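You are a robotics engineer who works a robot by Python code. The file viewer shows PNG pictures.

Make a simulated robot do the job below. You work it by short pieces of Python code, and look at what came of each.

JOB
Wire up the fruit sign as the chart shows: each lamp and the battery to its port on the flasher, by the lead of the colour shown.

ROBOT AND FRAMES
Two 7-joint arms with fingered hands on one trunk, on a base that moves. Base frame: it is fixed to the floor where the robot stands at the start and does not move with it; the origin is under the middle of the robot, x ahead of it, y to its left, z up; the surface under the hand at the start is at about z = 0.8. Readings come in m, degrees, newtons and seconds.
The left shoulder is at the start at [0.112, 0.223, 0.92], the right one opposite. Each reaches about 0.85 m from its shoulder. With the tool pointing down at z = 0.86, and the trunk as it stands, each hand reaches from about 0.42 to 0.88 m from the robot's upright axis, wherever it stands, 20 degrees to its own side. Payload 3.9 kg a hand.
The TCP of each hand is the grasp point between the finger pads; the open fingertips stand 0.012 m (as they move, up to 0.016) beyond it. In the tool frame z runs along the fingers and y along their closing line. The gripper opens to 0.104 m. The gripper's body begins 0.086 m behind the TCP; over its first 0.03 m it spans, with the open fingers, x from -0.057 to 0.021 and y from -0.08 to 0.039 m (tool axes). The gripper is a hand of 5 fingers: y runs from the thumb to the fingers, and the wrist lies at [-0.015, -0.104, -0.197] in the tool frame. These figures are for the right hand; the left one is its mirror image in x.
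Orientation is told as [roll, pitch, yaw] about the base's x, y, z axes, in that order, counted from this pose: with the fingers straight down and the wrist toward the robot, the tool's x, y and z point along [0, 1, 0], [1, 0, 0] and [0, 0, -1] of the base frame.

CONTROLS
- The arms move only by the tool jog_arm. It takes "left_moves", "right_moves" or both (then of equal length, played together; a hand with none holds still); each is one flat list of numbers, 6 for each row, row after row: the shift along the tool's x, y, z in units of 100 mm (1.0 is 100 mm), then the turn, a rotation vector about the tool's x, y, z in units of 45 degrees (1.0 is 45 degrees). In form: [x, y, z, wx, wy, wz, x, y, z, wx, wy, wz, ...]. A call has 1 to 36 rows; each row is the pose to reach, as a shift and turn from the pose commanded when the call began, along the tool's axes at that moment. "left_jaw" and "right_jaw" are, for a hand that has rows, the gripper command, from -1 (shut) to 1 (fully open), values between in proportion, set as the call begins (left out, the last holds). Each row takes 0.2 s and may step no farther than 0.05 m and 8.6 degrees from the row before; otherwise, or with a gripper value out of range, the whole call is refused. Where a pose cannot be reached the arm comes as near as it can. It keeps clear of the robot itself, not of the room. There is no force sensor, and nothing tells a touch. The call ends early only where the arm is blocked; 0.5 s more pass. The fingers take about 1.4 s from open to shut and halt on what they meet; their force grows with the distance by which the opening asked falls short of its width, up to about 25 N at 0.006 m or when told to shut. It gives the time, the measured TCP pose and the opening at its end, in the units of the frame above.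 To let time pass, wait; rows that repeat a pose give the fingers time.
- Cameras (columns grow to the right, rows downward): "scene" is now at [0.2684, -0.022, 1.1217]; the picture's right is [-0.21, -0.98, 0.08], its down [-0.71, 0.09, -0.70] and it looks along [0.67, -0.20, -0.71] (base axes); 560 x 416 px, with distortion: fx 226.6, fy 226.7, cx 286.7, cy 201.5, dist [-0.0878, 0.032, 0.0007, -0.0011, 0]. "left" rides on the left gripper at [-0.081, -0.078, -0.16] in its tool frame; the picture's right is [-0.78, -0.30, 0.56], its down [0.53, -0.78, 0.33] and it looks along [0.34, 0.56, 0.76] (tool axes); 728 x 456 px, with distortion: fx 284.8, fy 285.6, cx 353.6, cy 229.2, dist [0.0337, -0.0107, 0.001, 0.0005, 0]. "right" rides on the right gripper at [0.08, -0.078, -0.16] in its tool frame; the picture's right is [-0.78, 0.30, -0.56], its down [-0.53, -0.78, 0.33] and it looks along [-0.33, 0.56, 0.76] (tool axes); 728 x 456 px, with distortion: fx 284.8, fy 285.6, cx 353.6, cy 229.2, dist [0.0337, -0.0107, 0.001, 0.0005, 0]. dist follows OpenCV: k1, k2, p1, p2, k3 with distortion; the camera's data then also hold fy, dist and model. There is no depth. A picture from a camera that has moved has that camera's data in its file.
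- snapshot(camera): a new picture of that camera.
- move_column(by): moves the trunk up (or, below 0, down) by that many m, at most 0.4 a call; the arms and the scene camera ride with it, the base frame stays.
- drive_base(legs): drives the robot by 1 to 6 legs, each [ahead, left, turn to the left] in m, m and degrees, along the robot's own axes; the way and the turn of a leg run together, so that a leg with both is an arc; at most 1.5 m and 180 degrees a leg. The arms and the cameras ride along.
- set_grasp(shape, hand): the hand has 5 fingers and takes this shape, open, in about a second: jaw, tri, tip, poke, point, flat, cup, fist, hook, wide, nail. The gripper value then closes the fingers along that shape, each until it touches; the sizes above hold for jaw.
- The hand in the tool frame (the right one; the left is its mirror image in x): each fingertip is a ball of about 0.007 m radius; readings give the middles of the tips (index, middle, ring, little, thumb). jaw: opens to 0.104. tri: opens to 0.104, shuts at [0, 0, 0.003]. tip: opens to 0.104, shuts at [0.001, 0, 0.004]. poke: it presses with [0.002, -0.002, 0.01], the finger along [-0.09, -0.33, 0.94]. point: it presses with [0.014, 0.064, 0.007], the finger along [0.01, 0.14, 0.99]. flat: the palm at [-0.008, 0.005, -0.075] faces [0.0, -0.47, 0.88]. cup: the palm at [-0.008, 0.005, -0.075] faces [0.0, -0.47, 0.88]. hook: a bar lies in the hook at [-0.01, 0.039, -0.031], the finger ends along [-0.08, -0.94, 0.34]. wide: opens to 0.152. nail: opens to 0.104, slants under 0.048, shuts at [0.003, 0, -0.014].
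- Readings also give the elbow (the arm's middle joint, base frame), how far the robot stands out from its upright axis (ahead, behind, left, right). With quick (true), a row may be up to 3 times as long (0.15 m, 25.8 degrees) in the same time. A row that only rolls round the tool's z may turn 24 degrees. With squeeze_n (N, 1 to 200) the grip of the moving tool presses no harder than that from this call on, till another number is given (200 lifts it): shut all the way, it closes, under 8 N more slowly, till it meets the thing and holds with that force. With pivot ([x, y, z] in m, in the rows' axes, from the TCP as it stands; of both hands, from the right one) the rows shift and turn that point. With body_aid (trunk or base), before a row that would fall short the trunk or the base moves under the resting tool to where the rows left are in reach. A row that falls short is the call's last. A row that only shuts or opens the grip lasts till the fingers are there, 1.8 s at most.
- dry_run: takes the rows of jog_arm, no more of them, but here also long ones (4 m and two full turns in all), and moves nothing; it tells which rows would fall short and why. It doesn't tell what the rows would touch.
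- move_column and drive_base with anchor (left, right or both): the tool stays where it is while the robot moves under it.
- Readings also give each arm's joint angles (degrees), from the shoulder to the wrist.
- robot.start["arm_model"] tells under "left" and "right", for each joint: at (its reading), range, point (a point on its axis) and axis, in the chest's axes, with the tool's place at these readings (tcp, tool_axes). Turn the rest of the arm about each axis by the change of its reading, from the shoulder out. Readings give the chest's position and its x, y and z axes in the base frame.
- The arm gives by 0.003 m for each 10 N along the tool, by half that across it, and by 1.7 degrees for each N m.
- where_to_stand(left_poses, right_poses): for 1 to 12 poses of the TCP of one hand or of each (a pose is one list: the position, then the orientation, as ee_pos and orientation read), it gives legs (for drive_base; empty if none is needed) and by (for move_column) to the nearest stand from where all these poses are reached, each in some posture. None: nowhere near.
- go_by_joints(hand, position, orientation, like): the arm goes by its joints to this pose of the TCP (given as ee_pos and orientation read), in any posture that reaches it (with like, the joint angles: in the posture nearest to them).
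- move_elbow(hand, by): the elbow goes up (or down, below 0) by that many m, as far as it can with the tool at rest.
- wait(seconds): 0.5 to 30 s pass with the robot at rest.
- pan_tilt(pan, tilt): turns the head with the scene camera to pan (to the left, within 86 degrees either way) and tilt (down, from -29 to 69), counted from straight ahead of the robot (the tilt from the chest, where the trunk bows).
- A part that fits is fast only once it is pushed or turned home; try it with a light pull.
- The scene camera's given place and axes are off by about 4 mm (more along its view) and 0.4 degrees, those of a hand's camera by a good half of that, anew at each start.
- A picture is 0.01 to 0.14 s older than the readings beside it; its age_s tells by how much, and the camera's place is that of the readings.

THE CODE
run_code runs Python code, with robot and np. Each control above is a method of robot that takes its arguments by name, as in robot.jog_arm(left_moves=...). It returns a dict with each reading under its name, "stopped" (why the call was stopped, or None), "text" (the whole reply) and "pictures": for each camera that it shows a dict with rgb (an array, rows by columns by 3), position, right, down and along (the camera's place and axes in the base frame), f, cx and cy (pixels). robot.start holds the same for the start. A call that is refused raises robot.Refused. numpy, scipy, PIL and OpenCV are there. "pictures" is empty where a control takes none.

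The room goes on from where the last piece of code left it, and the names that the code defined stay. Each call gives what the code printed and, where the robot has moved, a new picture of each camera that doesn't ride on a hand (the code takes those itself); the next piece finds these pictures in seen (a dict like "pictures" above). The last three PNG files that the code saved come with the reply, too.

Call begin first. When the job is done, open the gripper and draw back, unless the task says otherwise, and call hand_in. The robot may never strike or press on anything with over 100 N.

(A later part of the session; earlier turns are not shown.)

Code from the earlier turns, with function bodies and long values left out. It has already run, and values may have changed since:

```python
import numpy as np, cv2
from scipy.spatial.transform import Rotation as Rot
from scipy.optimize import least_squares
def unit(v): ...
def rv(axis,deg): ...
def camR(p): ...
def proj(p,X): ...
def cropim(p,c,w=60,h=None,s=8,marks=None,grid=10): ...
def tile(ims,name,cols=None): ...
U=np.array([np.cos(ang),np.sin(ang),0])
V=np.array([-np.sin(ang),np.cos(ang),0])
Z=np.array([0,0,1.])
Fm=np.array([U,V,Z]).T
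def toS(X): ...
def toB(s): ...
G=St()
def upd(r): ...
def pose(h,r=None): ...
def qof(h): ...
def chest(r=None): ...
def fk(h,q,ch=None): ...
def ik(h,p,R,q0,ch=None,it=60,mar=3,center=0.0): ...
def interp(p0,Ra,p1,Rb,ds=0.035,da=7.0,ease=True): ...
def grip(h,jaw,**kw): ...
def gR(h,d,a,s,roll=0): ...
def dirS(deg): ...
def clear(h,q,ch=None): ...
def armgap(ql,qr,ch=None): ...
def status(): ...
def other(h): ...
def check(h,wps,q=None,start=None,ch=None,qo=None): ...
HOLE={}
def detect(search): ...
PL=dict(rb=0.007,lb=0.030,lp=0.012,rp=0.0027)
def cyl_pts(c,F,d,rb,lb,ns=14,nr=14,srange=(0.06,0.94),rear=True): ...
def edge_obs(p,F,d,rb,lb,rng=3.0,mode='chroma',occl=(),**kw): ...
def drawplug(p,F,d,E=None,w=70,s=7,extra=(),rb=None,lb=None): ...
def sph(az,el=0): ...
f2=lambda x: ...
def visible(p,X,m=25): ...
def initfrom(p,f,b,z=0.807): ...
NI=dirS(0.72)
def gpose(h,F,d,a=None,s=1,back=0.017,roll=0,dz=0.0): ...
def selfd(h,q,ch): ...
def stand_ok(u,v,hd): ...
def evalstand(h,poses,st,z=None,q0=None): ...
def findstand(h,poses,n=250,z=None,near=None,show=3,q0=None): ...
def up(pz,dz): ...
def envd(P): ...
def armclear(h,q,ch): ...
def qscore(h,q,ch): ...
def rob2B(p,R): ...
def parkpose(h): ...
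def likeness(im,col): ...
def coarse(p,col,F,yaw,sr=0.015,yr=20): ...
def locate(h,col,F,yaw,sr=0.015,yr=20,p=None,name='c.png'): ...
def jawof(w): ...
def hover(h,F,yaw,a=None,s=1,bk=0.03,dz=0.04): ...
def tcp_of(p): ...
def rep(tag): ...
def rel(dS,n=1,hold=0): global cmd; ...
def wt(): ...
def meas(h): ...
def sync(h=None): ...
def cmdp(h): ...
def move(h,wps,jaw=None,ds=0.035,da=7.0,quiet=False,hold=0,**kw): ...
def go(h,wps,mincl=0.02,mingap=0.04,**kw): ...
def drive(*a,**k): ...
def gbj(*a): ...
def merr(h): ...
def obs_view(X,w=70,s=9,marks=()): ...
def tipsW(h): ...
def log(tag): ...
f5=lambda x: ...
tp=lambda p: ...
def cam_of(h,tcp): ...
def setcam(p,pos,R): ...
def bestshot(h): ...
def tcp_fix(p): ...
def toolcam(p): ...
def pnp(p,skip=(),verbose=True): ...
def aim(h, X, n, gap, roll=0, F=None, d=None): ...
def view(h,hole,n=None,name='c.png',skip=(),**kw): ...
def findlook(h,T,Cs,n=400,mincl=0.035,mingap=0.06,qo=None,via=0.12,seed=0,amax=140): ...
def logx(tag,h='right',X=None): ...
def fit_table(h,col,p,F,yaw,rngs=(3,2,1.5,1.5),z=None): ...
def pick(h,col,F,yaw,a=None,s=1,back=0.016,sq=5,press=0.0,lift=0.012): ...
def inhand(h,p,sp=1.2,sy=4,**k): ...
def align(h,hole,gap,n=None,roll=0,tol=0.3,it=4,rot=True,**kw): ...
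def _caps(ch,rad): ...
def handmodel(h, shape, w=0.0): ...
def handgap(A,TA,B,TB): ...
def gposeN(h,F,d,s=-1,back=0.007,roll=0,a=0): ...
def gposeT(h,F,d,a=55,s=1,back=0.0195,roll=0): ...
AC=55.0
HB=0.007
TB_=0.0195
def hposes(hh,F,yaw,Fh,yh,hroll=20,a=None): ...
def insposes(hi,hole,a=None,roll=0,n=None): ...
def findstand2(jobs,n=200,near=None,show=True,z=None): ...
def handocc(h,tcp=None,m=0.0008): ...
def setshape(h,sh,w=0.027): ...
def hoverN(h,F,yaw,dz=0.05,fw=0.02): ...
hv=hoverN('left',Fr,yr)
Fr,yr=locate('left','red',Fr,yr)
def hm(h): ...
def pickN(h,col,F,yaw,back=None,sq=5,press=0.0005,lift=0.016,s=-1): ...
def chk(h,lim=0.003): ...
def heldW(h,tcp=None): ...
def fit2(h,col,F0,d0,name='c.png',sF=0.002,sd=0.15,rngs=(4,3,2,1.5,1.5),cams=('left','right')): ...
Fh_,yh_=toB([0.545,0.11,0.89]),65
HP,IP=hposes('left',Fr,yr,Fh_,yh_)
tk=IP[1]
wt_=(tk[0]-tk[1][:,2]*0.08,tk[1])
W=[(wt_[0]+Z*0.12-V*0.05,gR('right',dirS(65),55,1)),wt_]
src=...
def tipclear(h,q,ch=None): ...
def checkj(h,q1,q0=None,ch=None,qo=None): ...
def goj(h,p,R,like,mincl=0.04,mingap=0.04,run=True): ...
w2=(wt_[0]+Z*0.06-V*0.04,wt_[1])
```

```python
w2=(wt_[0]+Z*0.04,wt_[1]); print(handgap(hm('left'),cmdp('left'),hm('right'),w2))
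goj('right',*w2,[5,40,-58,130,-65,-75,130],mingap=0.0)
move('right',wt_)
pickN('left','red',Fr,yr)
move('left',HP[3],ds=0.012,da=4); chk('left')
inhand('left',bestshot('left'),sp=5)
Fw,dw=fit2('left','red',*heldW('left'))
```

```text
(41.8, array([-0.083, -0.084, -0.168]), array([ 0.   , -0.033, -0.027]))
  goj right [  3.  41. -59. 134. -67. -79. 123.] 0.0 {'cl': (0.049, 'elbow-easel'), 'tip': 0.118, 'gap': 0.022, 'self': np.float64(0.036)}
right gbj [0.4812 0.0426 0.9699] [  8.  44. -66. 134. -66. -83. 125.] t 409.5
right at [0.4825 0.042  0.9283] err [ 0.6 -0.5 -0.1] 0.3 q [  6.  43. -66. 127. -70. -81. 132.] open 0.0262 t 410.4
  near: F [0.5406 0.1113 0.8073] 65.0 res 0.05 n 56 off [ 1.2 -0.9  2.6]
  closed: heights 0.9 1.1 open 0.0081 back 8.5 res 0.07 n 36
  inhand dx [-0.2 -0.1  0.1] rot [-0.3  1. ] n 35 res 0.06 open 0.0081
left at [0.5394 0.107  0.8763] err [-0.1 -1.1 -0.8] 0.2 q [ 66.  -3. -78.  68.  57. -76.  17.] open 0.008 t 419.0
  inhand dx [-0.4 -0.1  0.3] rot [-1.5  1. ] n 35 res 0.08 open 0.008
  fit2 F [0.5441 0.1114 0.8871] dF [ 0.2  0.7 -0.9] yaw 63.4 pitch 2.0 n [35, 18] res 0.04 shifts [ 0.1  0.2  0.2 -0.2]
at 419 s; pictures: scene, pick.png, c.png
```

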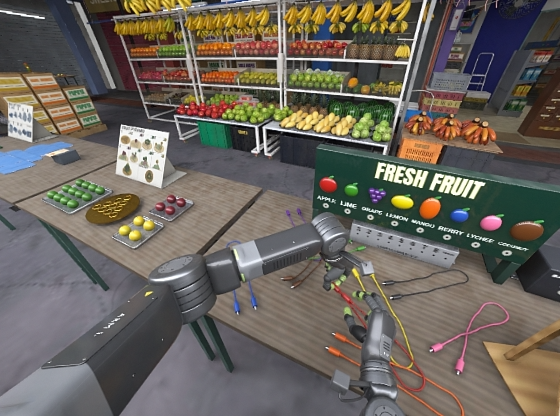

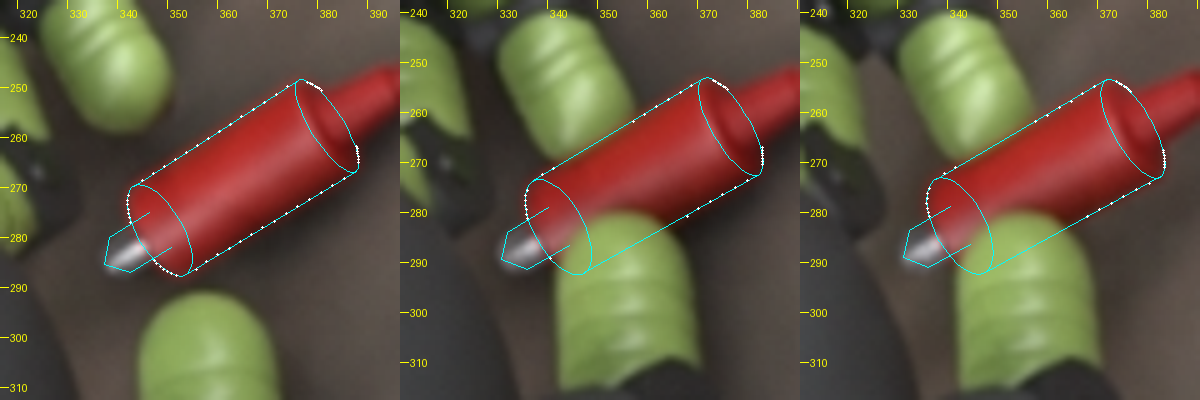

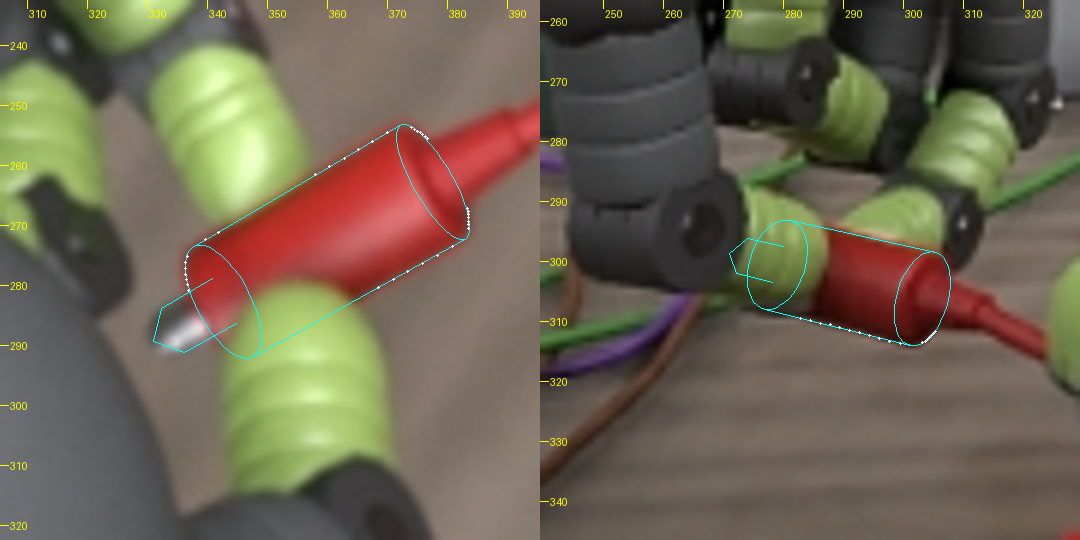

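```python
src=r'''
def takepose(hi,Fw,dw,hroll=20,a=None,back=None):
    sg=1 if hi=='left' else -1
    return gposeT(hi,Fw,dw,AC if a is None else a,1,TB_ if back is None else back,roll=(58-hroll)*sg)
def approach(hi,col,Fw,dw,hroll=20,a=None,back=None):
    hh=other(hi)
    for k,dist in enumerate((0.022,0.0)):
        tk=takepose(hi,Fw,dw,hroll,a,back); off=cmdp(hi)[0]-(tcp_fix(G.ps[1 if hi=='right' else 0])[0])
        tgt=(tk[0]-tk[1][:,2]*dist,tk[1]); g=handgap(hm(hh),meas(hh),hm(hi),tgt); print('  gap',g[0])
        if g[0]<-1.5: raise Exception('hands too near %s'%(g,))
        move(hi,(tgt[0]+off,tgt[1]),ds=0.015 if dist else 0.006,da=4,quiet=True); chk(hh)
        Fw,dw=fit2(hh,col,Fw,dw,name=None,sF=0.0015,sd=0.08)
    tk=takepose(hi,Fw,dw,hroll,a,back); pt,Rt=tcp_fix(G.ps[1 if hi=='right' else 0]); e=tk[0]-pt
    print('  take err (tool)',(e@Rt*1000).round(1))
    if np.linalg.norm(e)>0.0012:
        move(hi,(cmdp(hi)[0]+e,None),quiet=True); Fw,dw=fit2(hh,col,Fw,dw,name=None,sF=0.0015,sd=0.08)
        tk=takepose(hi,Fw,dw,hroll,a,back); pt,Rt=tcp_fix(G.ps[1 if hi=='right' else 0]); print('  take err (tool)',((tk[0]-pt)@Rt*1000).round(1))
    tile(G.fims,'c.png'); return Fw,dw
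'''
open('h15.py','a').write(src); exec(src)
Fw,dw=approach('right','red',Fw,dw)
tile([cropim(q,proj(q,Fw-dw*0.03),170,s=4) for q in G.ps],'d.png')
```

```text
gap 17.5
  fit2 F [0.5442 0.1115 0.8871] dF [ 0.1  0.1 -0. ] yaw 64.1 pitch 3.1 n [22, 18] res 0.05 shifts [ 0.1  0.1 -0.  -0.2]
  gap 3.5
  fit2 F [0.5443 0.1108 0.8876] dF [ 0.1 -0.7  0.5] yaw 64.3 pitch 3.6 n [36, 19] res 0.05 shifts [ 0.3 -0.3 -0.5  0. ]
  take err (tool) [ 0.7 -0.3 -0.4]
at 422 s; pictures: scene, c.png, d.png
```

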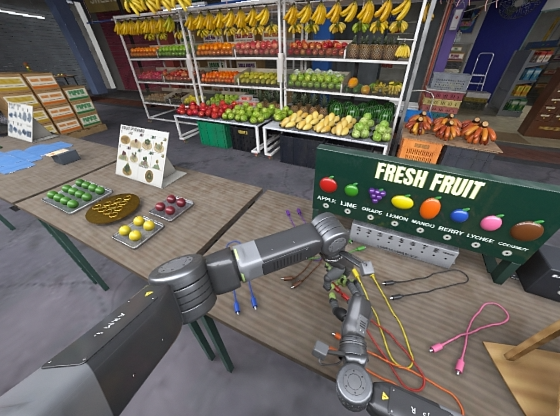

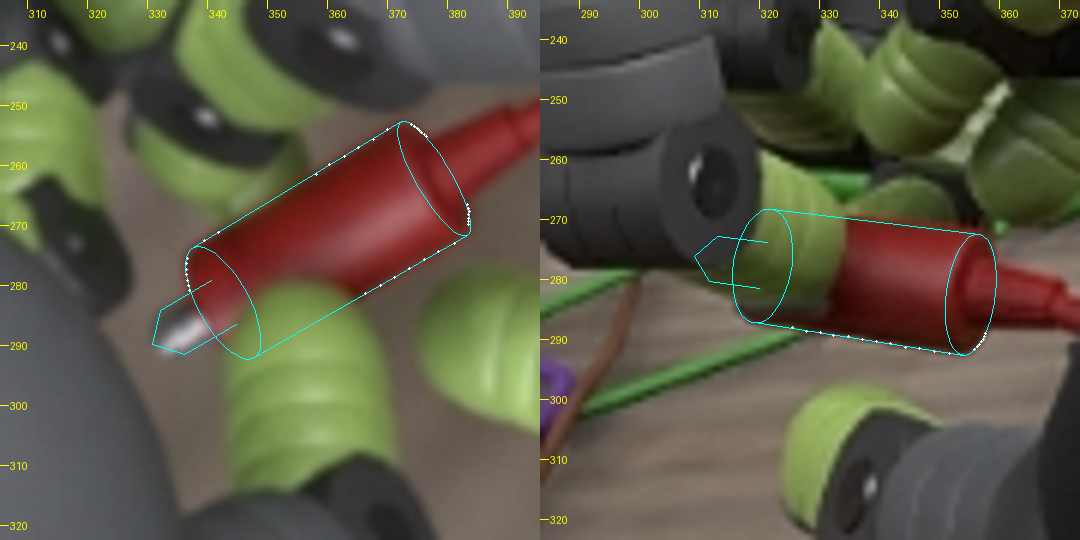

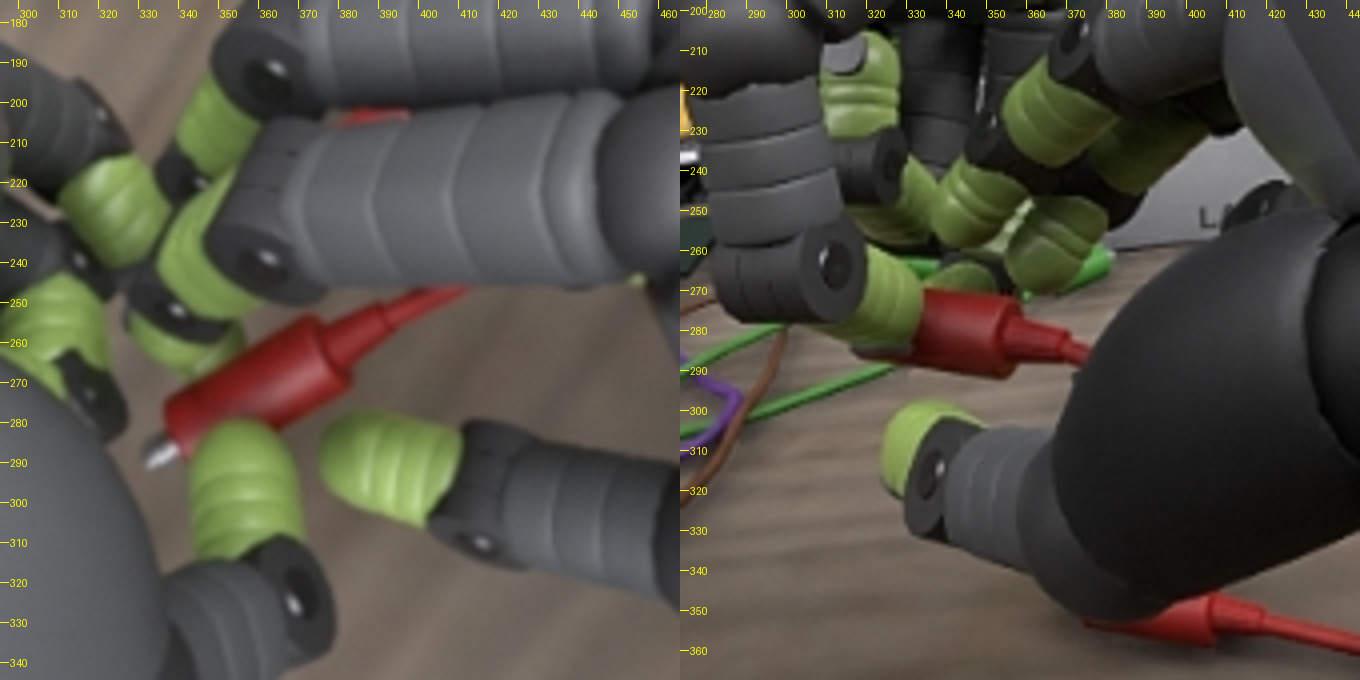

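```python
def toolpose(h,Fw,dw,k=None):
    pt,Rt=tcp_fix(G.ps[1 if h=='right' else 0]); F=Rt.T@(Fw-pt); d=Rt.T@dw
    T=np.array(G.r[h+'_fingertips']); o=[]
    for j in (0,1,4):
        t=(T[j]-F)@d; o.append((round(-t*1000,1),round(np.linalg.norm(T[j]-F-t*d)*1000,1)))
    print('  in tool F',(F*1000).round(1),'a',round(np.degrees(np.arctan2(d[2],abs(d[0]))),1),'yaw',round(np.degrees(np.arcsin(d[1])),1),'tips(back,dist)',o,'open',G.r[h+'_opening'])
    return F,d
ims=[]
grip('right',-1,squeeze_n=8); upd(robot.wait(seconds=0.5))
Fw,dw=fit2('left','red',Fw,dw,name=None); toolpose('right',Fw,dw); ims+=G.fims
grip('left',jawof(0.026))
Fw,dw=fit2('left','red',Fw,dw,name=None); toolpose('right',Fw,dw); ims+=G.fims
move('left',(cmdp('left')[0]+dw*0.025+Z*0.0,None),ds=0.01,quiet=True)
Fw,dw=fit2('left','red',Fw,dw,name=None); toolpose('right',Fw,dw); ims+=G.fims
tile(ims,'c.png',cols=2)
```

```text
fit2 F [0.5435 0.1105 0.8877] dF [-0.8 -0.4  0.1] yaw 67.0 pitch 0.4 n [10, 9] res 0.07 shifts [ 0.4 -0.2 -0.4 -0.3]
  in tool F [11.9 -1.5 18.5] a 55.2 yaw -3.8 tips(back,dist) [(np.float64(14.3), np.float64(12.4)), (np.float64(24.5), np.float64(11.7)), (np.float64(19.5), np.float64(13.1))] open 0.0095
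  fit2 F [0.544  0.1102 0.8871] dF [ 0.5 -0.3 -0.6] yaw 63.7 pitch -0.7 n [21, 11] res 0.06 shifts [ 0.5 -0.3 -0.5 -0.2]
  in tool F [11.3 -1.4 18.9] a 58.1 yaw -1.7 tips(back,dist) [(np.float64(14.2), np.float64(12.7)), (np.float64(23.5), np.float64(12.3)), (np.float64(19.8), np.float64(12.6))] open 0.0094
  fit2 F [0.544  0.1103 0.8873] dF [0.  0.2 0.2] yaw 63.0 pitch 0.1 n [22, 29] res 0.11 shifts [ 0.7 -0.3 -0.7 -0.2]
  in tool F [11.6 -1.4 18.8] a 58.0 yaw -0.7 tips(back,dist) [(np.float64(14.1), np.float64(12.8)), (np.float64(23.4), np.float64(12.8)), (np.float64(20.1), np.float64(12.2))] open 0.0094
at 427 s; pictures: scene, c.png
```

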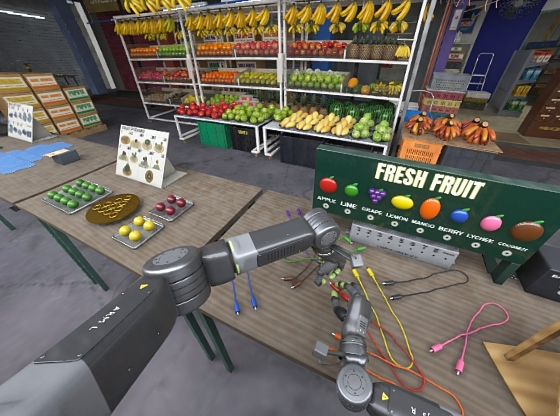

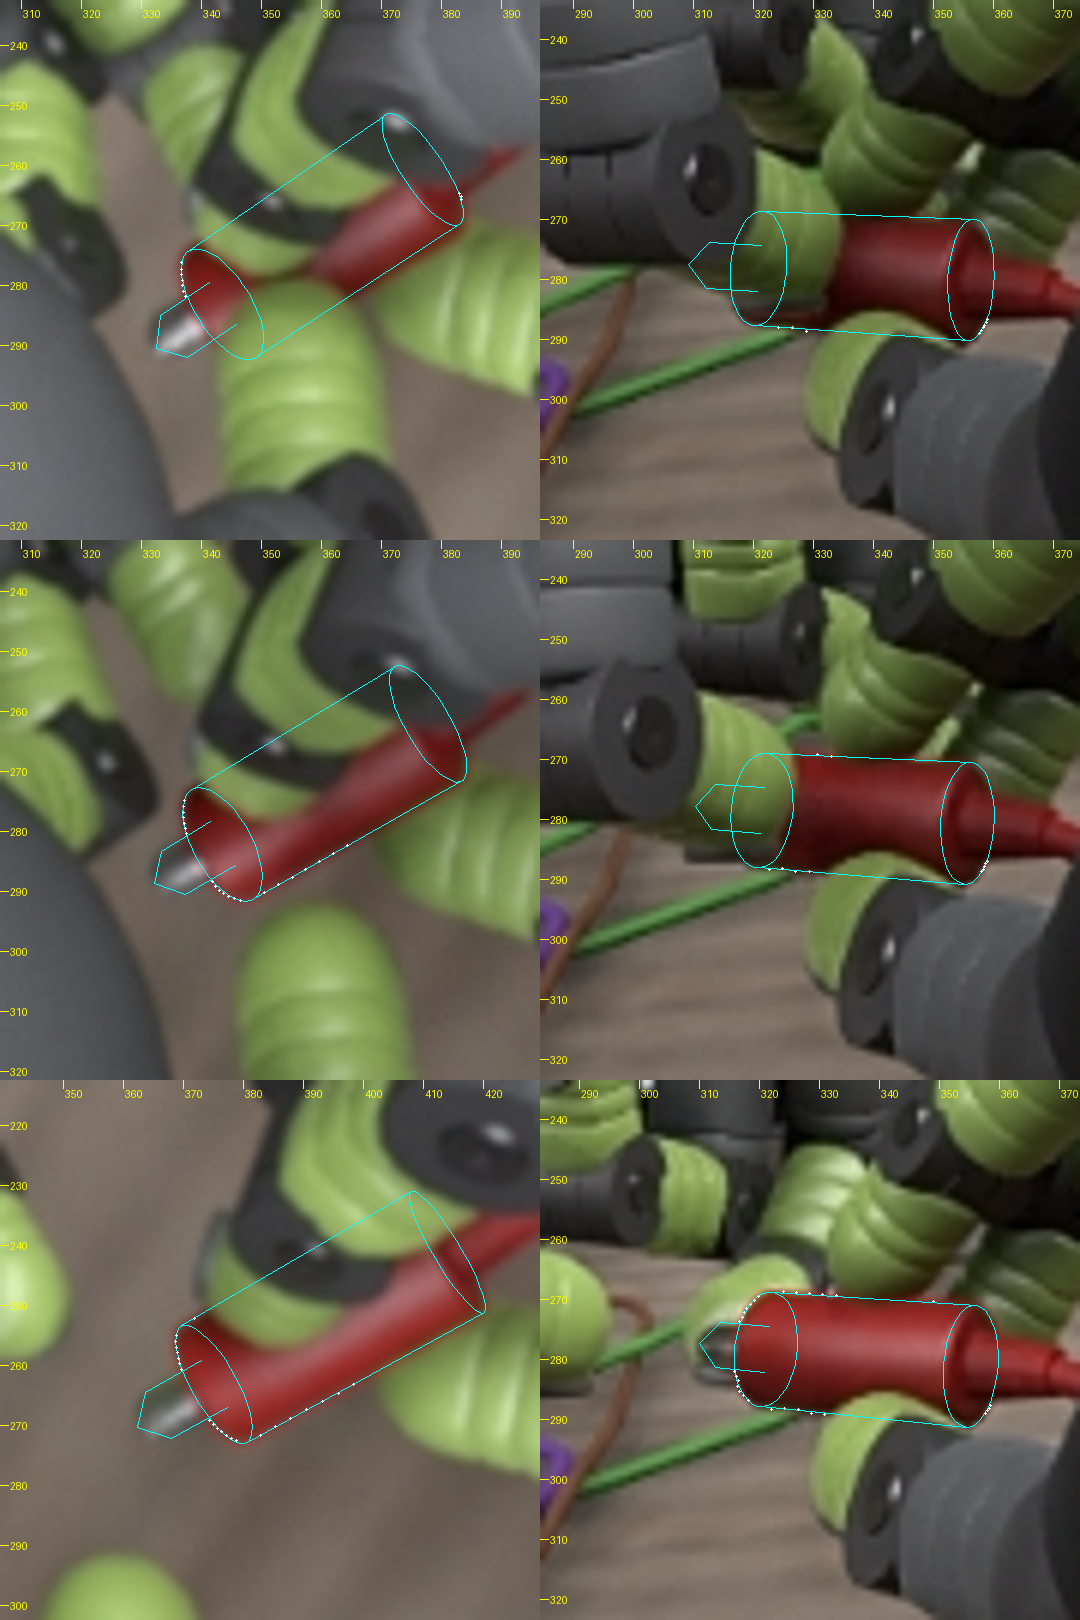

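```python
move('left',(cmdp('left')[0]+dw*0.015,None),ds=0.01,quiet=True)
upd(robot.wait(seconds=5)); Fw,dw=fit2('left','red',Fw,dw,name=None); toolpose('right',Fw,dw)
grip('right',-1,squeeze_n=14); upd(robot.wait(seconds=3)); Fw,dw=fit2('left','red',Fw,dw,name=None); toolpose('right',Fw,dw)
upd(robot.wait(seconds=5)); Fw,dw=fit2('left','red',Fw,dw); Ft,dt=toolpose('right',Fw,dw)
```

```text
fit2 F [0.5438 0.1104 0.8875] dF [-0.2  0.1  0.2] yaw 62.7 pitch 1.1 n [24, 28] res 0.07 shifts [ 0.6 -0.3 -0.6 -0.1]
  in tool F [11.9 -1.4 18.5] a 57.4 yaw 0.1 tips(back,dist) [(np.float64(13.8), np.float64(12.9)), (np.float64(23.3), np.float64(13.2)), (np.float64(20.3), np.float64(11.9))] open 0.0096
  fit2 F [0.5442 0.1103 0.8867] dF [ 0.4 -0.1 -0.8] yaw 63.7 pitch -2.3 n [22, 28] res 0.06 shifts [ 0.6 -0.3 -0.6 -0.2]
  in tool F [11.2 -1.6 19.1] a 59.5 yaw -2.8 tips(back,dist) [(np.float64(14.7), np.float64(12.6)), (np.float64(24.2), np.float64(13.5)), (np.float64(19.8), np.float64(11.1))] open 0.0083
  fit2 F [0.5441 0.1102 0.8867] dF [-0.1 -0.2  0. ] yaw 62.7 pitch -1.0 n [22, 28] res 0.07 shifts [ 0.6 -0.3 -0.6 -0.2]
  in tool F [11.1 -1.6 18.9] a 59.0 yaw -1.2 tips(back,dist) [(np.float64(15.0), np.float64(12.7)), (np.float64(24.6), np.float64(12.1)), (np.float64(19.1), np.float64(12.8))] open 0.0086
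at 442 s; pictures: scene, c.png
```

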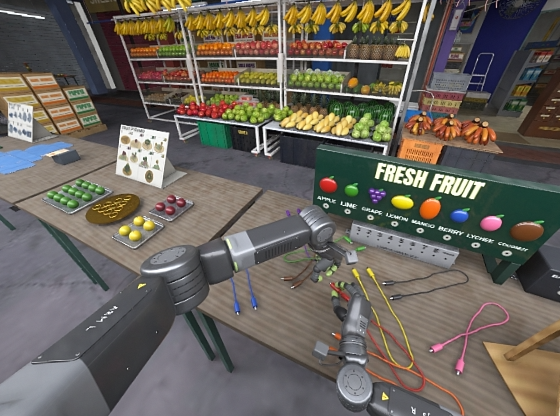

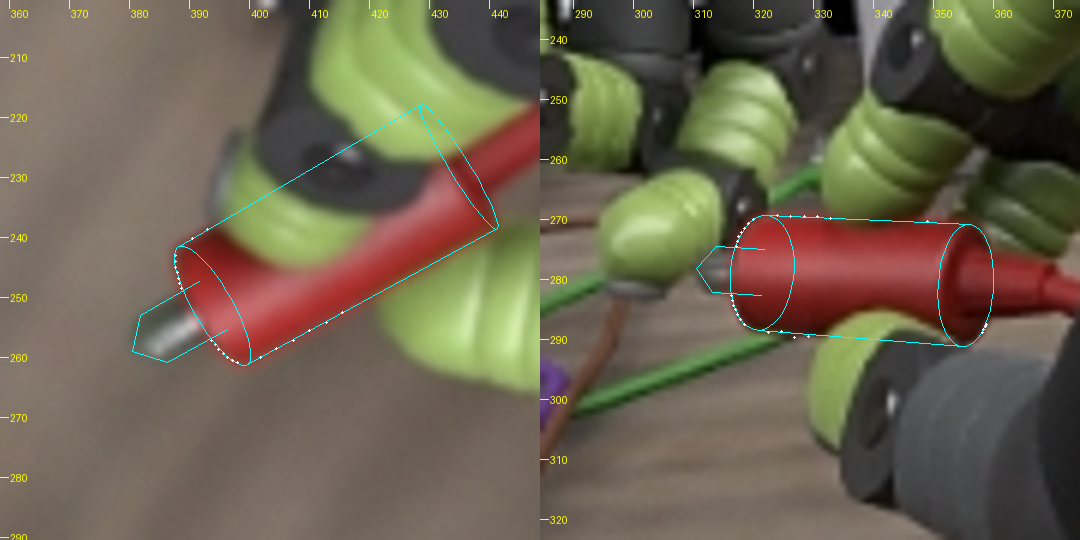

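```python
src=r'''
def inhand(h,p,rngs=(3,2,1.5,1.2),sp=3,sy=3,st=0.0005,quiet=False):
    H=G.held[h]; F0,d0=H['F'],H['d']; pc=toolcam(p); occ=handocc(h,(np.zeros(3),np.eye(3)),m=0.0003)
    lat=unit(np.array([0,1.,0])-d0*d0[1]); upv=np.cross(d0,lat); P0=F0-d0*H['back']; x=H.get('x',np.zeros(5)); c0=pc['position']
    def f(x):
        d=Rot.from_rotvec(lat*x[3]+upv*x[4]).as_matrix()@d0
        return P0+lat*x[1]+upv*x[2]+d*(H['back']+x[0]),d
    for rng in rngs:
        F,d=f(x); e=edge_obs(pc,F,d,PL['rb'],PL['lb'],rng,'lum' if H['col']=='black' else 'chroma',[o for o in occ if np.linalg.norm(o[0]-c0)<np.linalg.norm(P0-c0)+0.004])
        def res(x):
            F,d=f(x); m=proj(pc,cyl_pts(c0,F,d,PL['rb'],PL['lb'])[0]); z=(((m-e['xy'])*e['n']).sum(1)*e['w'])[e['ok']]/0.45
            c=max(0.8,rng*0.7); z=np.sign(z)*c*np.sqrt(np.log1p((z/c)**2))
            return np.r_[z,x[0]/0.003,x[1]/st,x[2]/st,x[3]/np.radians(sp),x[4]/np.radians(sy)]
        s=least_squares(res,x,x_scale=0.001,max_nfev=20); x=s.x
    F,d=f(x); H['x']=x; H['Fc'],H['dc']=F,d
    if not quiet: print('  inhand dx',(x[:3]*1000).round(1),'rot',np.degrees(x[3:]).round(1),'n',e['ok'].sum(),'res',round(float(np.median(abs(s.fun[:-5]))*0.45),2),'open',G.r[h+'_opening'])
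    return F,d,e
def peek(h,**k):
    p=bestshot(h); F,d,E=inhand(h,p,**k); chk(h); return drawplug(toolcam(p),F,d,E,w=80,s=5)
def sethold(h,F,d,col,back=None):
    G.held[h]=dict(F=F,d=d,back=TB_ if back is None else back,col=col,a=float(np.degrees(np.arctan2(d[2],abs(d[0])))),s=1)
def carry(h,wps,ds=0.015,da=4,seg=0.06,**kw):
    ims=[]
    c=check(h,wps); print('  carry check',c)
    if c['err']>0.004 or c['cl'][0]<kw.get('mincl',0.02) or c['gap']<kw.get('mingap',0.04): raise Exception('unsafe')
    for w in wps:
        for p,R in interp(*cmdp(h),*w,ds=seg,da=25,ease=False):
            move(h,(p,R),ds=ds,da=da,quiet=True); ims.append(peek(h))
    tile(ims[-8:],'carry.png',cols=4); print('  t',G.r['clock'],qof(h).round(0))
'''
open('h16.py','w').write(src); exec(src)
G.held.pop('left',None); sethold('right',Ft,dt,'red'); peek('right')
go('left',[(cmdp('left')[0]+dw*0.04+Z*0.05,None),(cmdp('left')[0]+dw*0.12+Z*0.16,None),up(parkpose('left'),-0.03)],mingap=-0.05)
carry('right',[aim('right',toB([0.62,0.09,0.89]),dirS(35),0),aim('right',toB([0.72,0.04,0.87]),dirS(5),0),aim('right',HOLE['p3']+Z*0.005,NI,0.035)])
view('right','p3')
```

```text
inhand dx [-0.2  0.1 -0.2] rot [ 0.6 -1. ] n 40 res 0.05 open 0.0086
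left at [0.3336 0.4435 1.2124] err [-6.4  0.4 -1.5] 0.5 q [ 69.  82. -38. 131.  76. -72.  94.] open 0.0255 t 447.0
  carry check {'q': array([ 39.1749,   4.3718, -30.6495,  53.2517, -43.4676, -88.6186, 162.869 ]), 'err': np.float64(0.0001), 'mar': 9, 'cl': (0.065, 'palm-table'), 'gap': 0.348}
  inhand dx [ 0.2  0.6 -0.4] rot [-1.9 -1.3] n 39 res 0.05 open 0.0062
  inhand dx [ 0.3  0.6 -0.4] rot [-2.7 -1.3] n 40 res 0.05 open 0.0061
  inhand dx [ 0.3  0.6 -0.3] rot [-3.7 -1. ] n 39 res 0.05 open 0.0061
  inhand dx [ 0.3  0.7 -0.4] rot [-3.8 -1.1] n 40 res 0.05 open 0.0061
  inhand dx [ 0.3  0.7 -0.4] rot [-4.3 -1.1] n 40 res 0.07 open 0.0061
  inhand dx [ 0.3  0.8 -0.4] rot [-4.2 -0.8] n 40 res 0.05 open 0.0061
  t 461.5 [ 38.   4. -29.  54. -45. -88. 162.]
  pnp ['grape', 'lemon', 'mango', 'berry', 'p1', 'p2', 'p3', 'p4', 'p5', 'p6', 'p7', 'p8'] shift [-0.4 -0.2 -0.1] rot [0.   0.12 0.07] res 0.25
  inhand dx [ 0.3  0.8 -0.4] rot [-4.2 -0.8] n 40 res 0.06 open 0.0061
  tip-hole (in,left,up) [-23.19  -1.17   1.9 ] face gap 32.95 dir [ 0.1 -5. ] lag [ 1.6 -0.5 -0.7]
at 463 s; pictures: scene, carry.png, c.png
```

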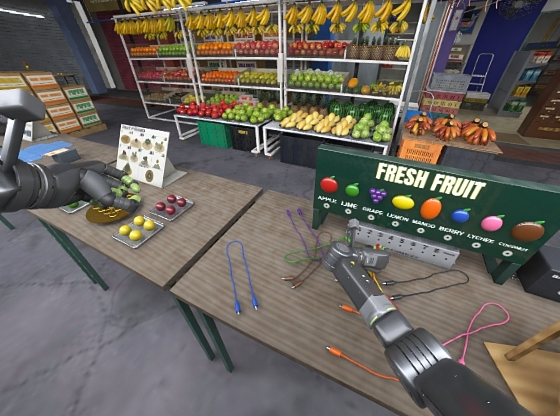

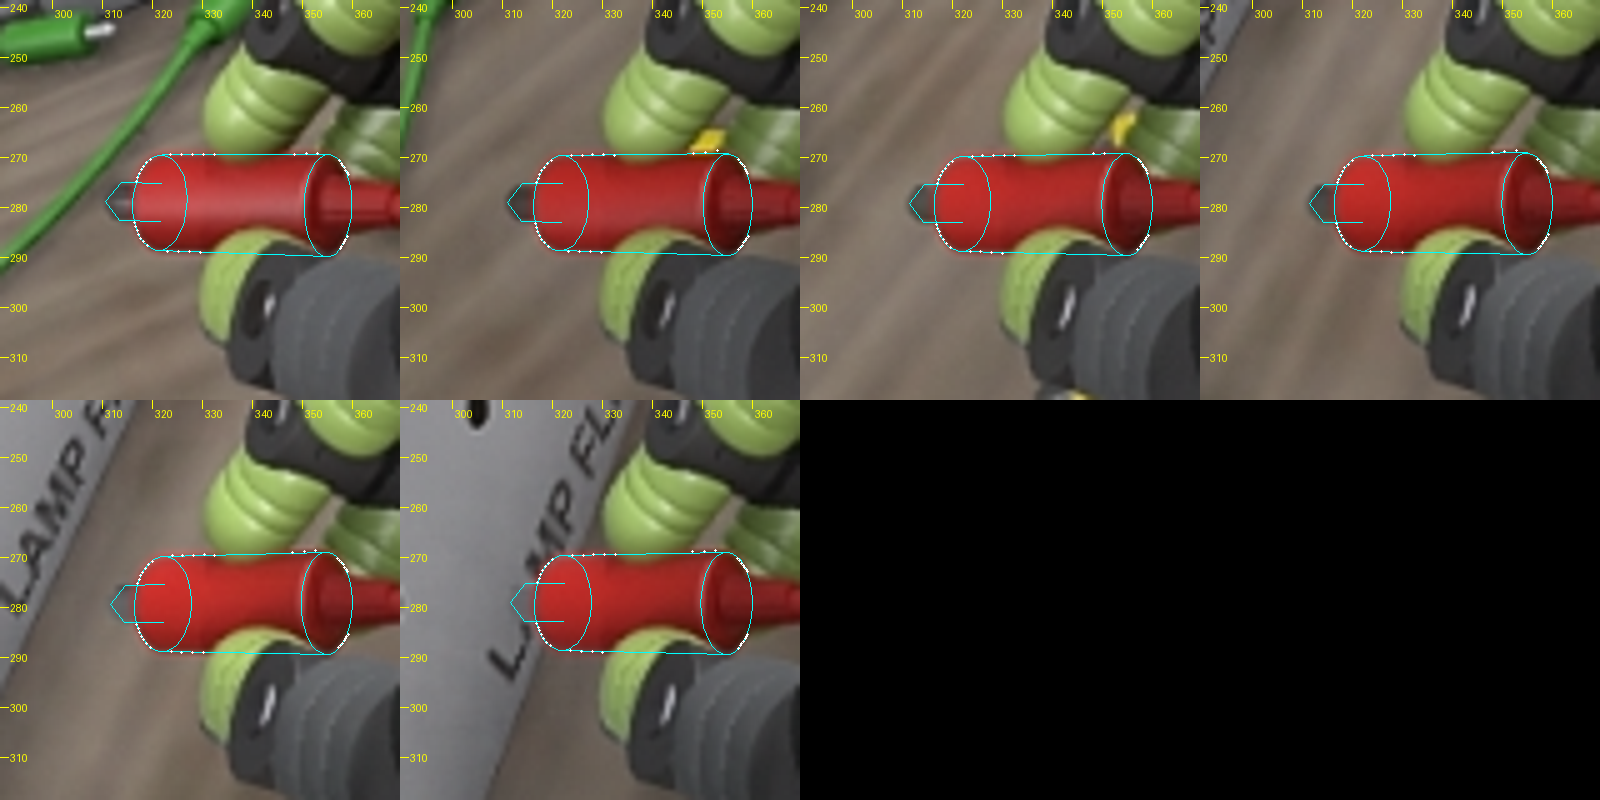

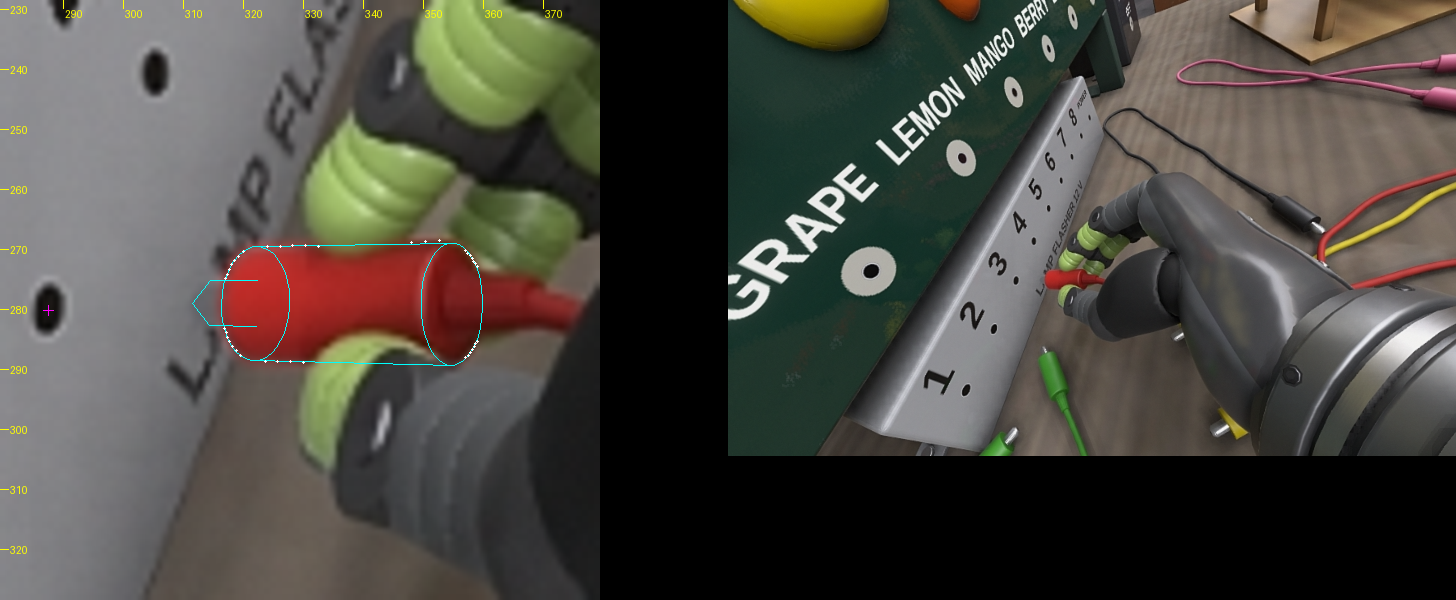

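```python
src=r'''
def align(h,hole,gap,n=None,tol=0.35,it=4,rot=True,**kw):
    n=NI if n is None else n; X=HOLE[hole]
    for k in range(it+1):
        (pt,Rt),Fw,dw=view(h,hole,n,name=None,**kw); chk(h)
        tip=Fw+dw*PL['lp']; e=X-n*(gap-PL['lp'])-tip; el=e-n*(e@n); ang=np.degrees(np.arccos(min(1,dw@n)))
        if (np.linalg.norm(el)*1000<tol and abs(e@n)<0.001 and (ang<2 or not rot)) or k==it: break
        pc,Rc=cmdp(h); dR=np.eye(3)
        if rot and ang>1.2: dR=rv(np.cross(dw,n),ang)
        if k>0: e=e*0.8
        tgt=(pc+(tip+e+dR@(pt-tip))-pt,dR@Rc); c=check(h,[tgt])
        if c['cl'][0]<0.008 or c['err']>0.002: raise Exception('unsafe %s'%c)
        move(h,tgt,ds=0.005,da=2.5,quiet=True)
    tile([G.vim,G.vraw],'c.png'); return np.linalg.norm(el)*1000
'''
open('h16.py','a').write(src); exec(src)
align('right','p3',0.020,it=1)
align('right','p3',0.013); print(qof('right'))
```

```text
pnp ['grape', 'lemon', 'mango', 'berry', 'p1', 'p2', 'p3', 'p4', 'p5', 'p6', 'p7', 'p8'] shift [-0.4 -0.2 -0.1] rot [0.   0.12 0.07] res 0.23
  inhand dx [ 0.3  0.8 -0.4] rot [-4.4 -0.7] n 40 res 0.06 open 0.0061
  tip-hole (in,left,up) [-23.21  -1.15   1.78] face gap 32.97 dir [ 0.  -5.2] lag [ 1.6 -0.4 -0.8]
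  pnp ['grape', 'lemon', 'mango', 'berry', 'p1', 'p2', 'p3', 'p4', 'p5', 'p6', 'p7', 'p8'] shift [ 0.7  0.1 -0.5] rot [0.03 0.19 0.1 ] res 0.24
  inhand dx [ 0.3  0.8 -0.4] rot [-4.6 -0.9] n 40 res 0.08 open 0.0061
  tip-hole (in,left,up) [-10.68   0.67   0.05] face gap 20.48 dir [ 0.2 -0.1] lag [ 1.1  0.1 -0.7]
  pnp ['grape', 'lemon', 'mango', 'berry', 'p1', 'p2', 'p3', 'p4', 'p5', 'p6', 'p7', 'p8'] shift [ 0.7  0.  -0.4] rot [0.04 0.19 0.1 ] res 0.2
  inhand dx [ 0.3  0.8 -0.4] rot [-4.5 -1. ] n 40 res 0.07 open 0.0061
  tip-hole (in,left,up) [-10.79   0.74   0.24] face gap 20.59 dir [0.3 0. ] lag [ 1.   0.2 -0.6]
  pnp ['grape', 'lemon', 'mango', 'berry', 'p1', 'p2', 'p3', 'p4', 'p5', 'p6', 'p7', 'p8'] shift [ 0.5 -0.2 -0.2] rot [-0.03  0.25  0.11] res 0.22
  inhand dx [ 0.4  0.8 -0.4] rot [-4.7 -0.8] n 40 res 0.06 open 0.0061
  tip-hole (in,left,up) [-3.43 -0.12 -1.17] face gap 13.23 dir [ 0.1 -0.2] lag [ 0.7  0.2 -1.6]
  pnp ['grape', 'lemon', 'mango', 'berry', 'p1', 'p2', 'p3', 'p4', 'p5', 'p6', 'p7', 'p8'] shift [-0.1 -0.2 -0.7] rot [-0.01  0.11  0.08] res 0.21
  inhand dx [ 0.4  0.8 -0.4] rot [-4.7 -0.8] n 40 res 0.05 open 0.0061
  tip-hole (in,left,up) [-2.98  0.12 -0.13] face gap 12.78 dir [ 0.1 -0.2] lag [ 1.   0.3 -1.4]
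[ 41.7   2.9 -30.6  44.3 -48.  -83.1 170.8]
at 469 s; pictures: scene, c.png
```

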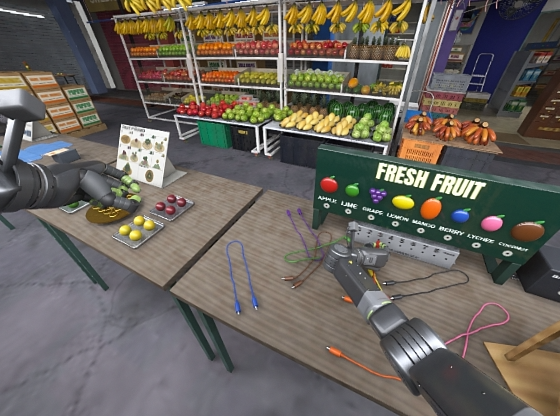

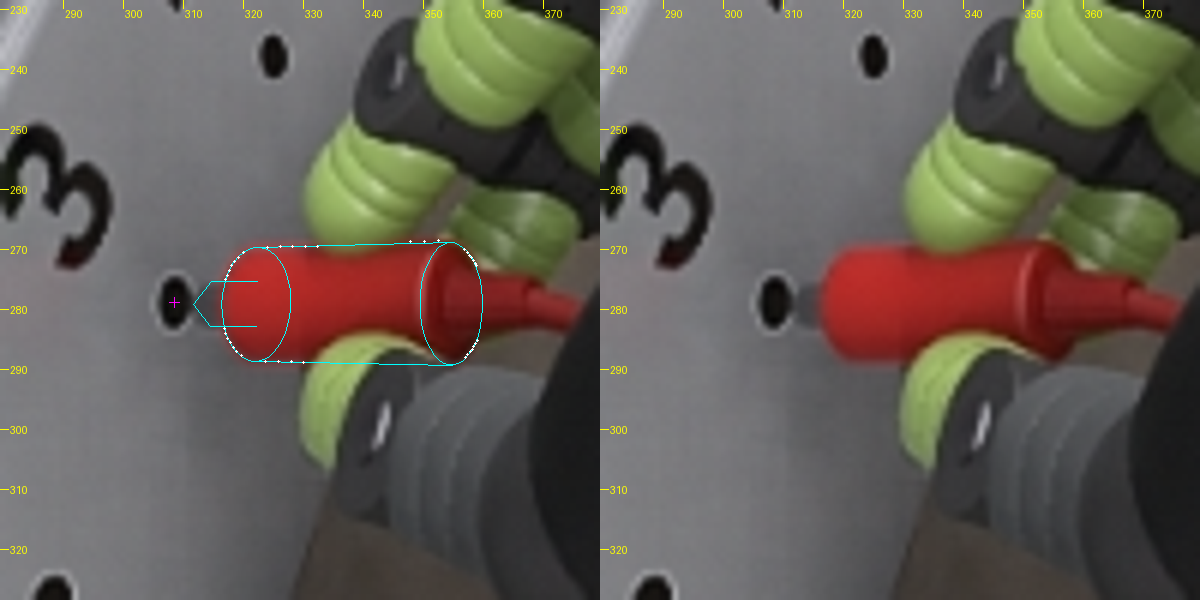

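```python
src=r'''
def step(h,hole,mm,n=None,lat=(0,0),**kw):
    n=NI if n is None else n; pc,Rc=cmdp(h)
    move(h,(pc+(n*mm+np.cross(Z,n)*lat[0]+Z*lat[1])/1000,Rc),ds=0.0015,quiet=True)
    return qview(h,hole,n,tag='%+.1f'%mm,**kw)
def qview(h,hole,n=None,tag='',**kw):
    n=NI if n is None else n
    p,used=pnp(bestshot(h),skip=(hole,),verbose=False); F,d,E=inhand(h,p,quiet=True,**kw); pt,Rt=tcp_fix(p); Fw,dw=pt+Rt@F,Rt@d; X=HOLE[hole]
    B=np.array([n,np.cross(Z,n),Z]).T; tip=(Fw+dw*PL['lp']-X)@B*1000; x=G.held[h]['x']; gap=float((X-Fw)@n*1000); lag=(pt-cmdp(h)[0])@B*1000
    print('  ',tag,'gap %.1f'%gap,'tip',tip[1:].round(1),'dir',np.degrees((dw@B)[1:]).round(1),'lag',lag.round(1),'slip',(x[:3]*1000).round(1),np.degrees(x[3:]).round(1),'holes',len(used),'n',E['ok'].sum(),'open',G.r[h+'_opening'])
    G.sims.append(drawplug(p,Fw,dw,E,w=80,s=5,extra=[proj(p,X)])); G.lastp=p; G.last=dict(gap=gap,tip=tip,lag=lag,x=x.copy(),Fw=Fw,dw=dw,tcp=(pt,Rt))
    return G.last
G.sims=[]
'''
open('h16.py','a').write(src); exec(src)
for k in range(4): step('right','p3',2)
tile(G.sims,'c.png',cols=4)
```

```text
+2.0 gap 11.7 tip [-0.7 -1.1] dir [ 0.2 -0.3] lag [ 0.  -0.6 -2.4] slip [ 0.4  0.8 -0.4] [-4.8 -0.9] holes 11 n 40 open 0.0061
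   +2.0 gap 9.6 tip [0.1 0.7] dir [0.2 0.2] lag [ 0.2  0.3 -0.9] slip [ 0.3  0.8 -0.4] [-4.3 -0.9] holes 11 n 40 open 0.0061
   +2.0 gap 8.2 tip [0.1 0.7] dir [ 0.  -0.1] lag [-0.1  0.1 -0.5] slip [ 0.   0.6 -0.3] [-4.7 -0.7] holes 11 n 39 open 0.0052
   +2.0 gap 7.5 tip [0.1 0.7] dir [ 0.8 -0.2] lag [-1.4 -0.4 -0.4] slip [ 0.   0.5 -0.2] [-4.7 -1.6] holes 11 n 39 open 0.0045
at 474 s; pictures: scene, c.png
```

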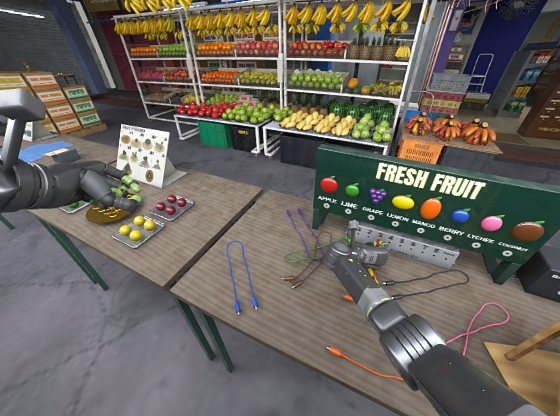

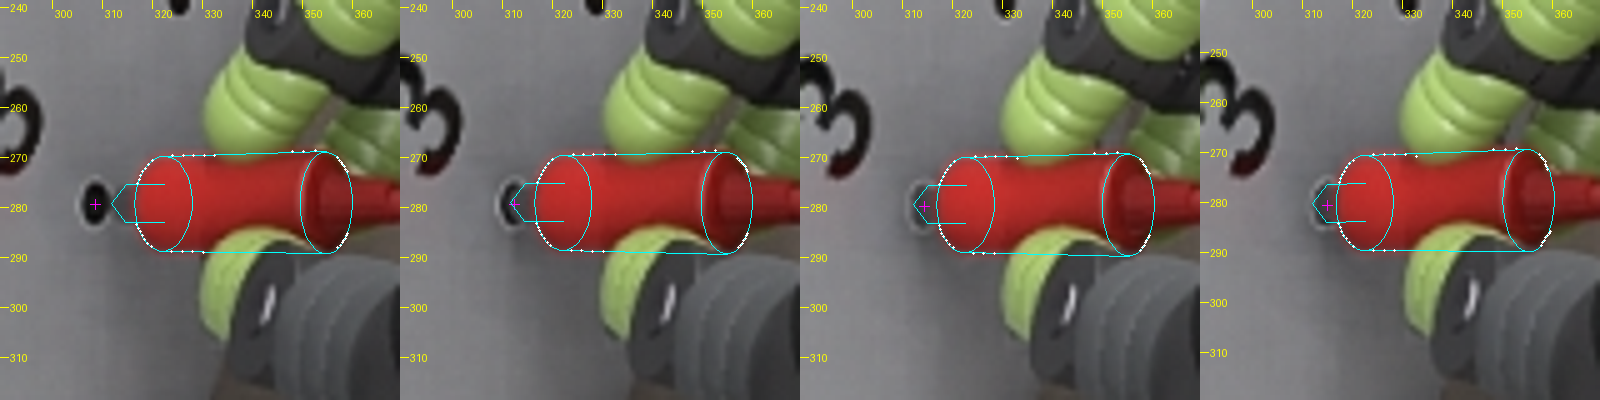

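```python
G.sims=[]
for k in range(4):
    L=step('right','p3',1.5)
    if L['x'][0]<-0.0025 or L['lag'][0]<-5: break
tile(G.sims,'c.png',cols=4); print(qof('right'))
```

```text
+1.5 gap 6.7 tip [0.2 0.7] dir [ 1.2 -1.2] lag [-2.  -0.5  0.1] slip [-0.1  0.5 -0.2] [-5.7 -2. ] holes 11 n 39 open 0.0045
   +1.5 gap 6.3 tip [0.2 0.8] dir [ 0.3 -0.2] lag [-3.  -0.1 -0.3] slip [-0.2  0.5 -0.2] [-4.7 -1.1] holes 11 n 39 open 0.0045
   +1.5 gap 5.7 tip [0.1 0.7] dir [0.2 0.1] lag [-3.8 -0.1 -0.6] slip [-0.3  0.5 -0.2] [-4.4 -1.1] holes 11 n 39 open 0.0045
   +1.5 gap 5.1 tip [0.1 0.7] dir [0.4 0.1] lag [-4.4 -0.1 -0.6] slip [-0.6  0.5 -0.2] [-4.3 -1.3] holes 11 n 39 open 0.0045
[ 44.    2.1 -30.4  39.6 -48.  -81.3 172. ]
at 476 s; pictures: scene, c.png
```

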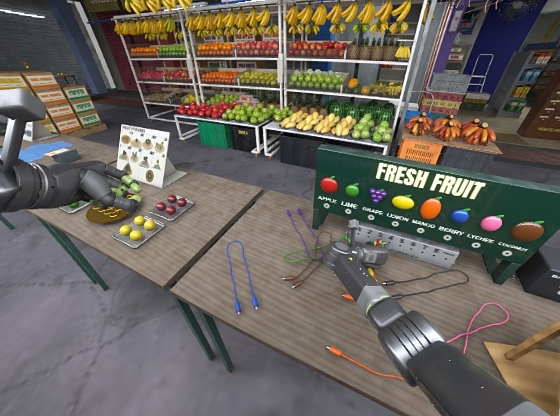

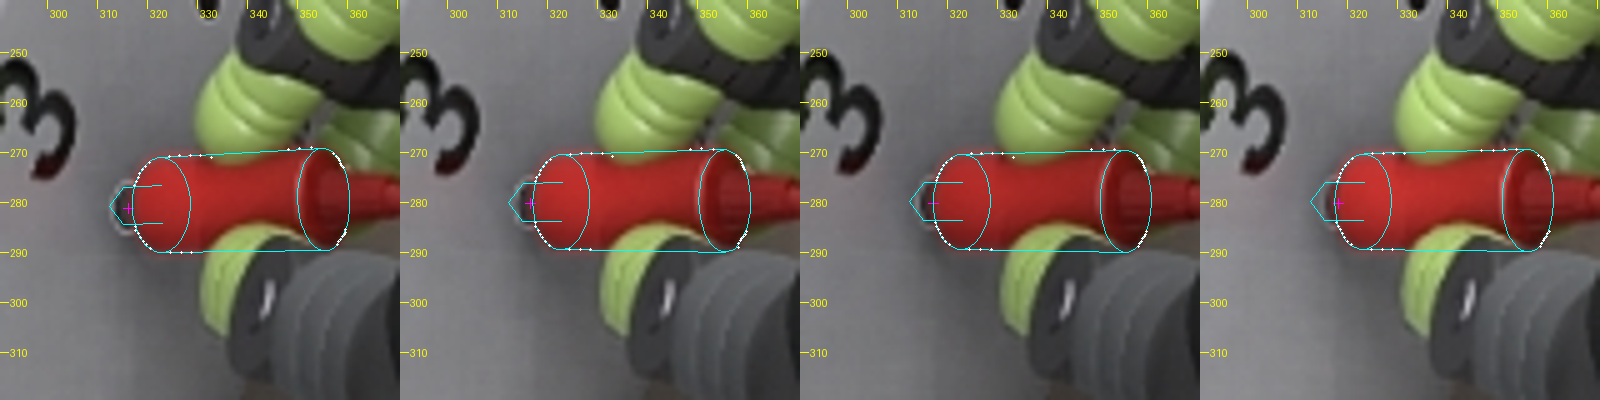

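```python
G.sims=[]
upd(robot.wait(seconds=2)); qview('right','p3',tag='wait')
for k in range(3): L=step('right','p3',-2)
tile(G.sims,'c.png',cols=4); print(qof('right'))
```

```text
wait gap 5.1 tip [0.1 0.7] dir [ 0.2 -0. ] lag [-4.4 -0.1 -0.6] slip [-0.6  0.5 -0.2] [-4.5 -1.1] holes 11 n 39 open 0.0045
   -2.0 gap 5.1 tip [0.1 0.6] dir [ 0.2 -0.1] lag [-2.4 -0.1 -0.6] slip [-0.6  0.5 -0.2] [-4.5 -1.1] holes 11 n 39 open 0.0045
   -2.0 gap 4.9 tip [0.  0.7] dir [ 0.1 -1.2] lag [-0.7 -0.1  0. ] slip [-0.1  0.5 -0.2] [-5.7 -0.9] holes 11 n 39 open 0.0044
   -2.0 gap 5.0 tip [0.2 0.8] dir [0.2 0.2] lag [ 0.2 -0.1 -0.5] slip [ 0.9  0.4 -0.2] [-4.3 -1. ] holes 11 n 39 open 0.0026
[ 43.1   2.5 -30.4  41.6 -48.1 -81.9 171.4]
at 481 s; pictures: scene, c.png
```

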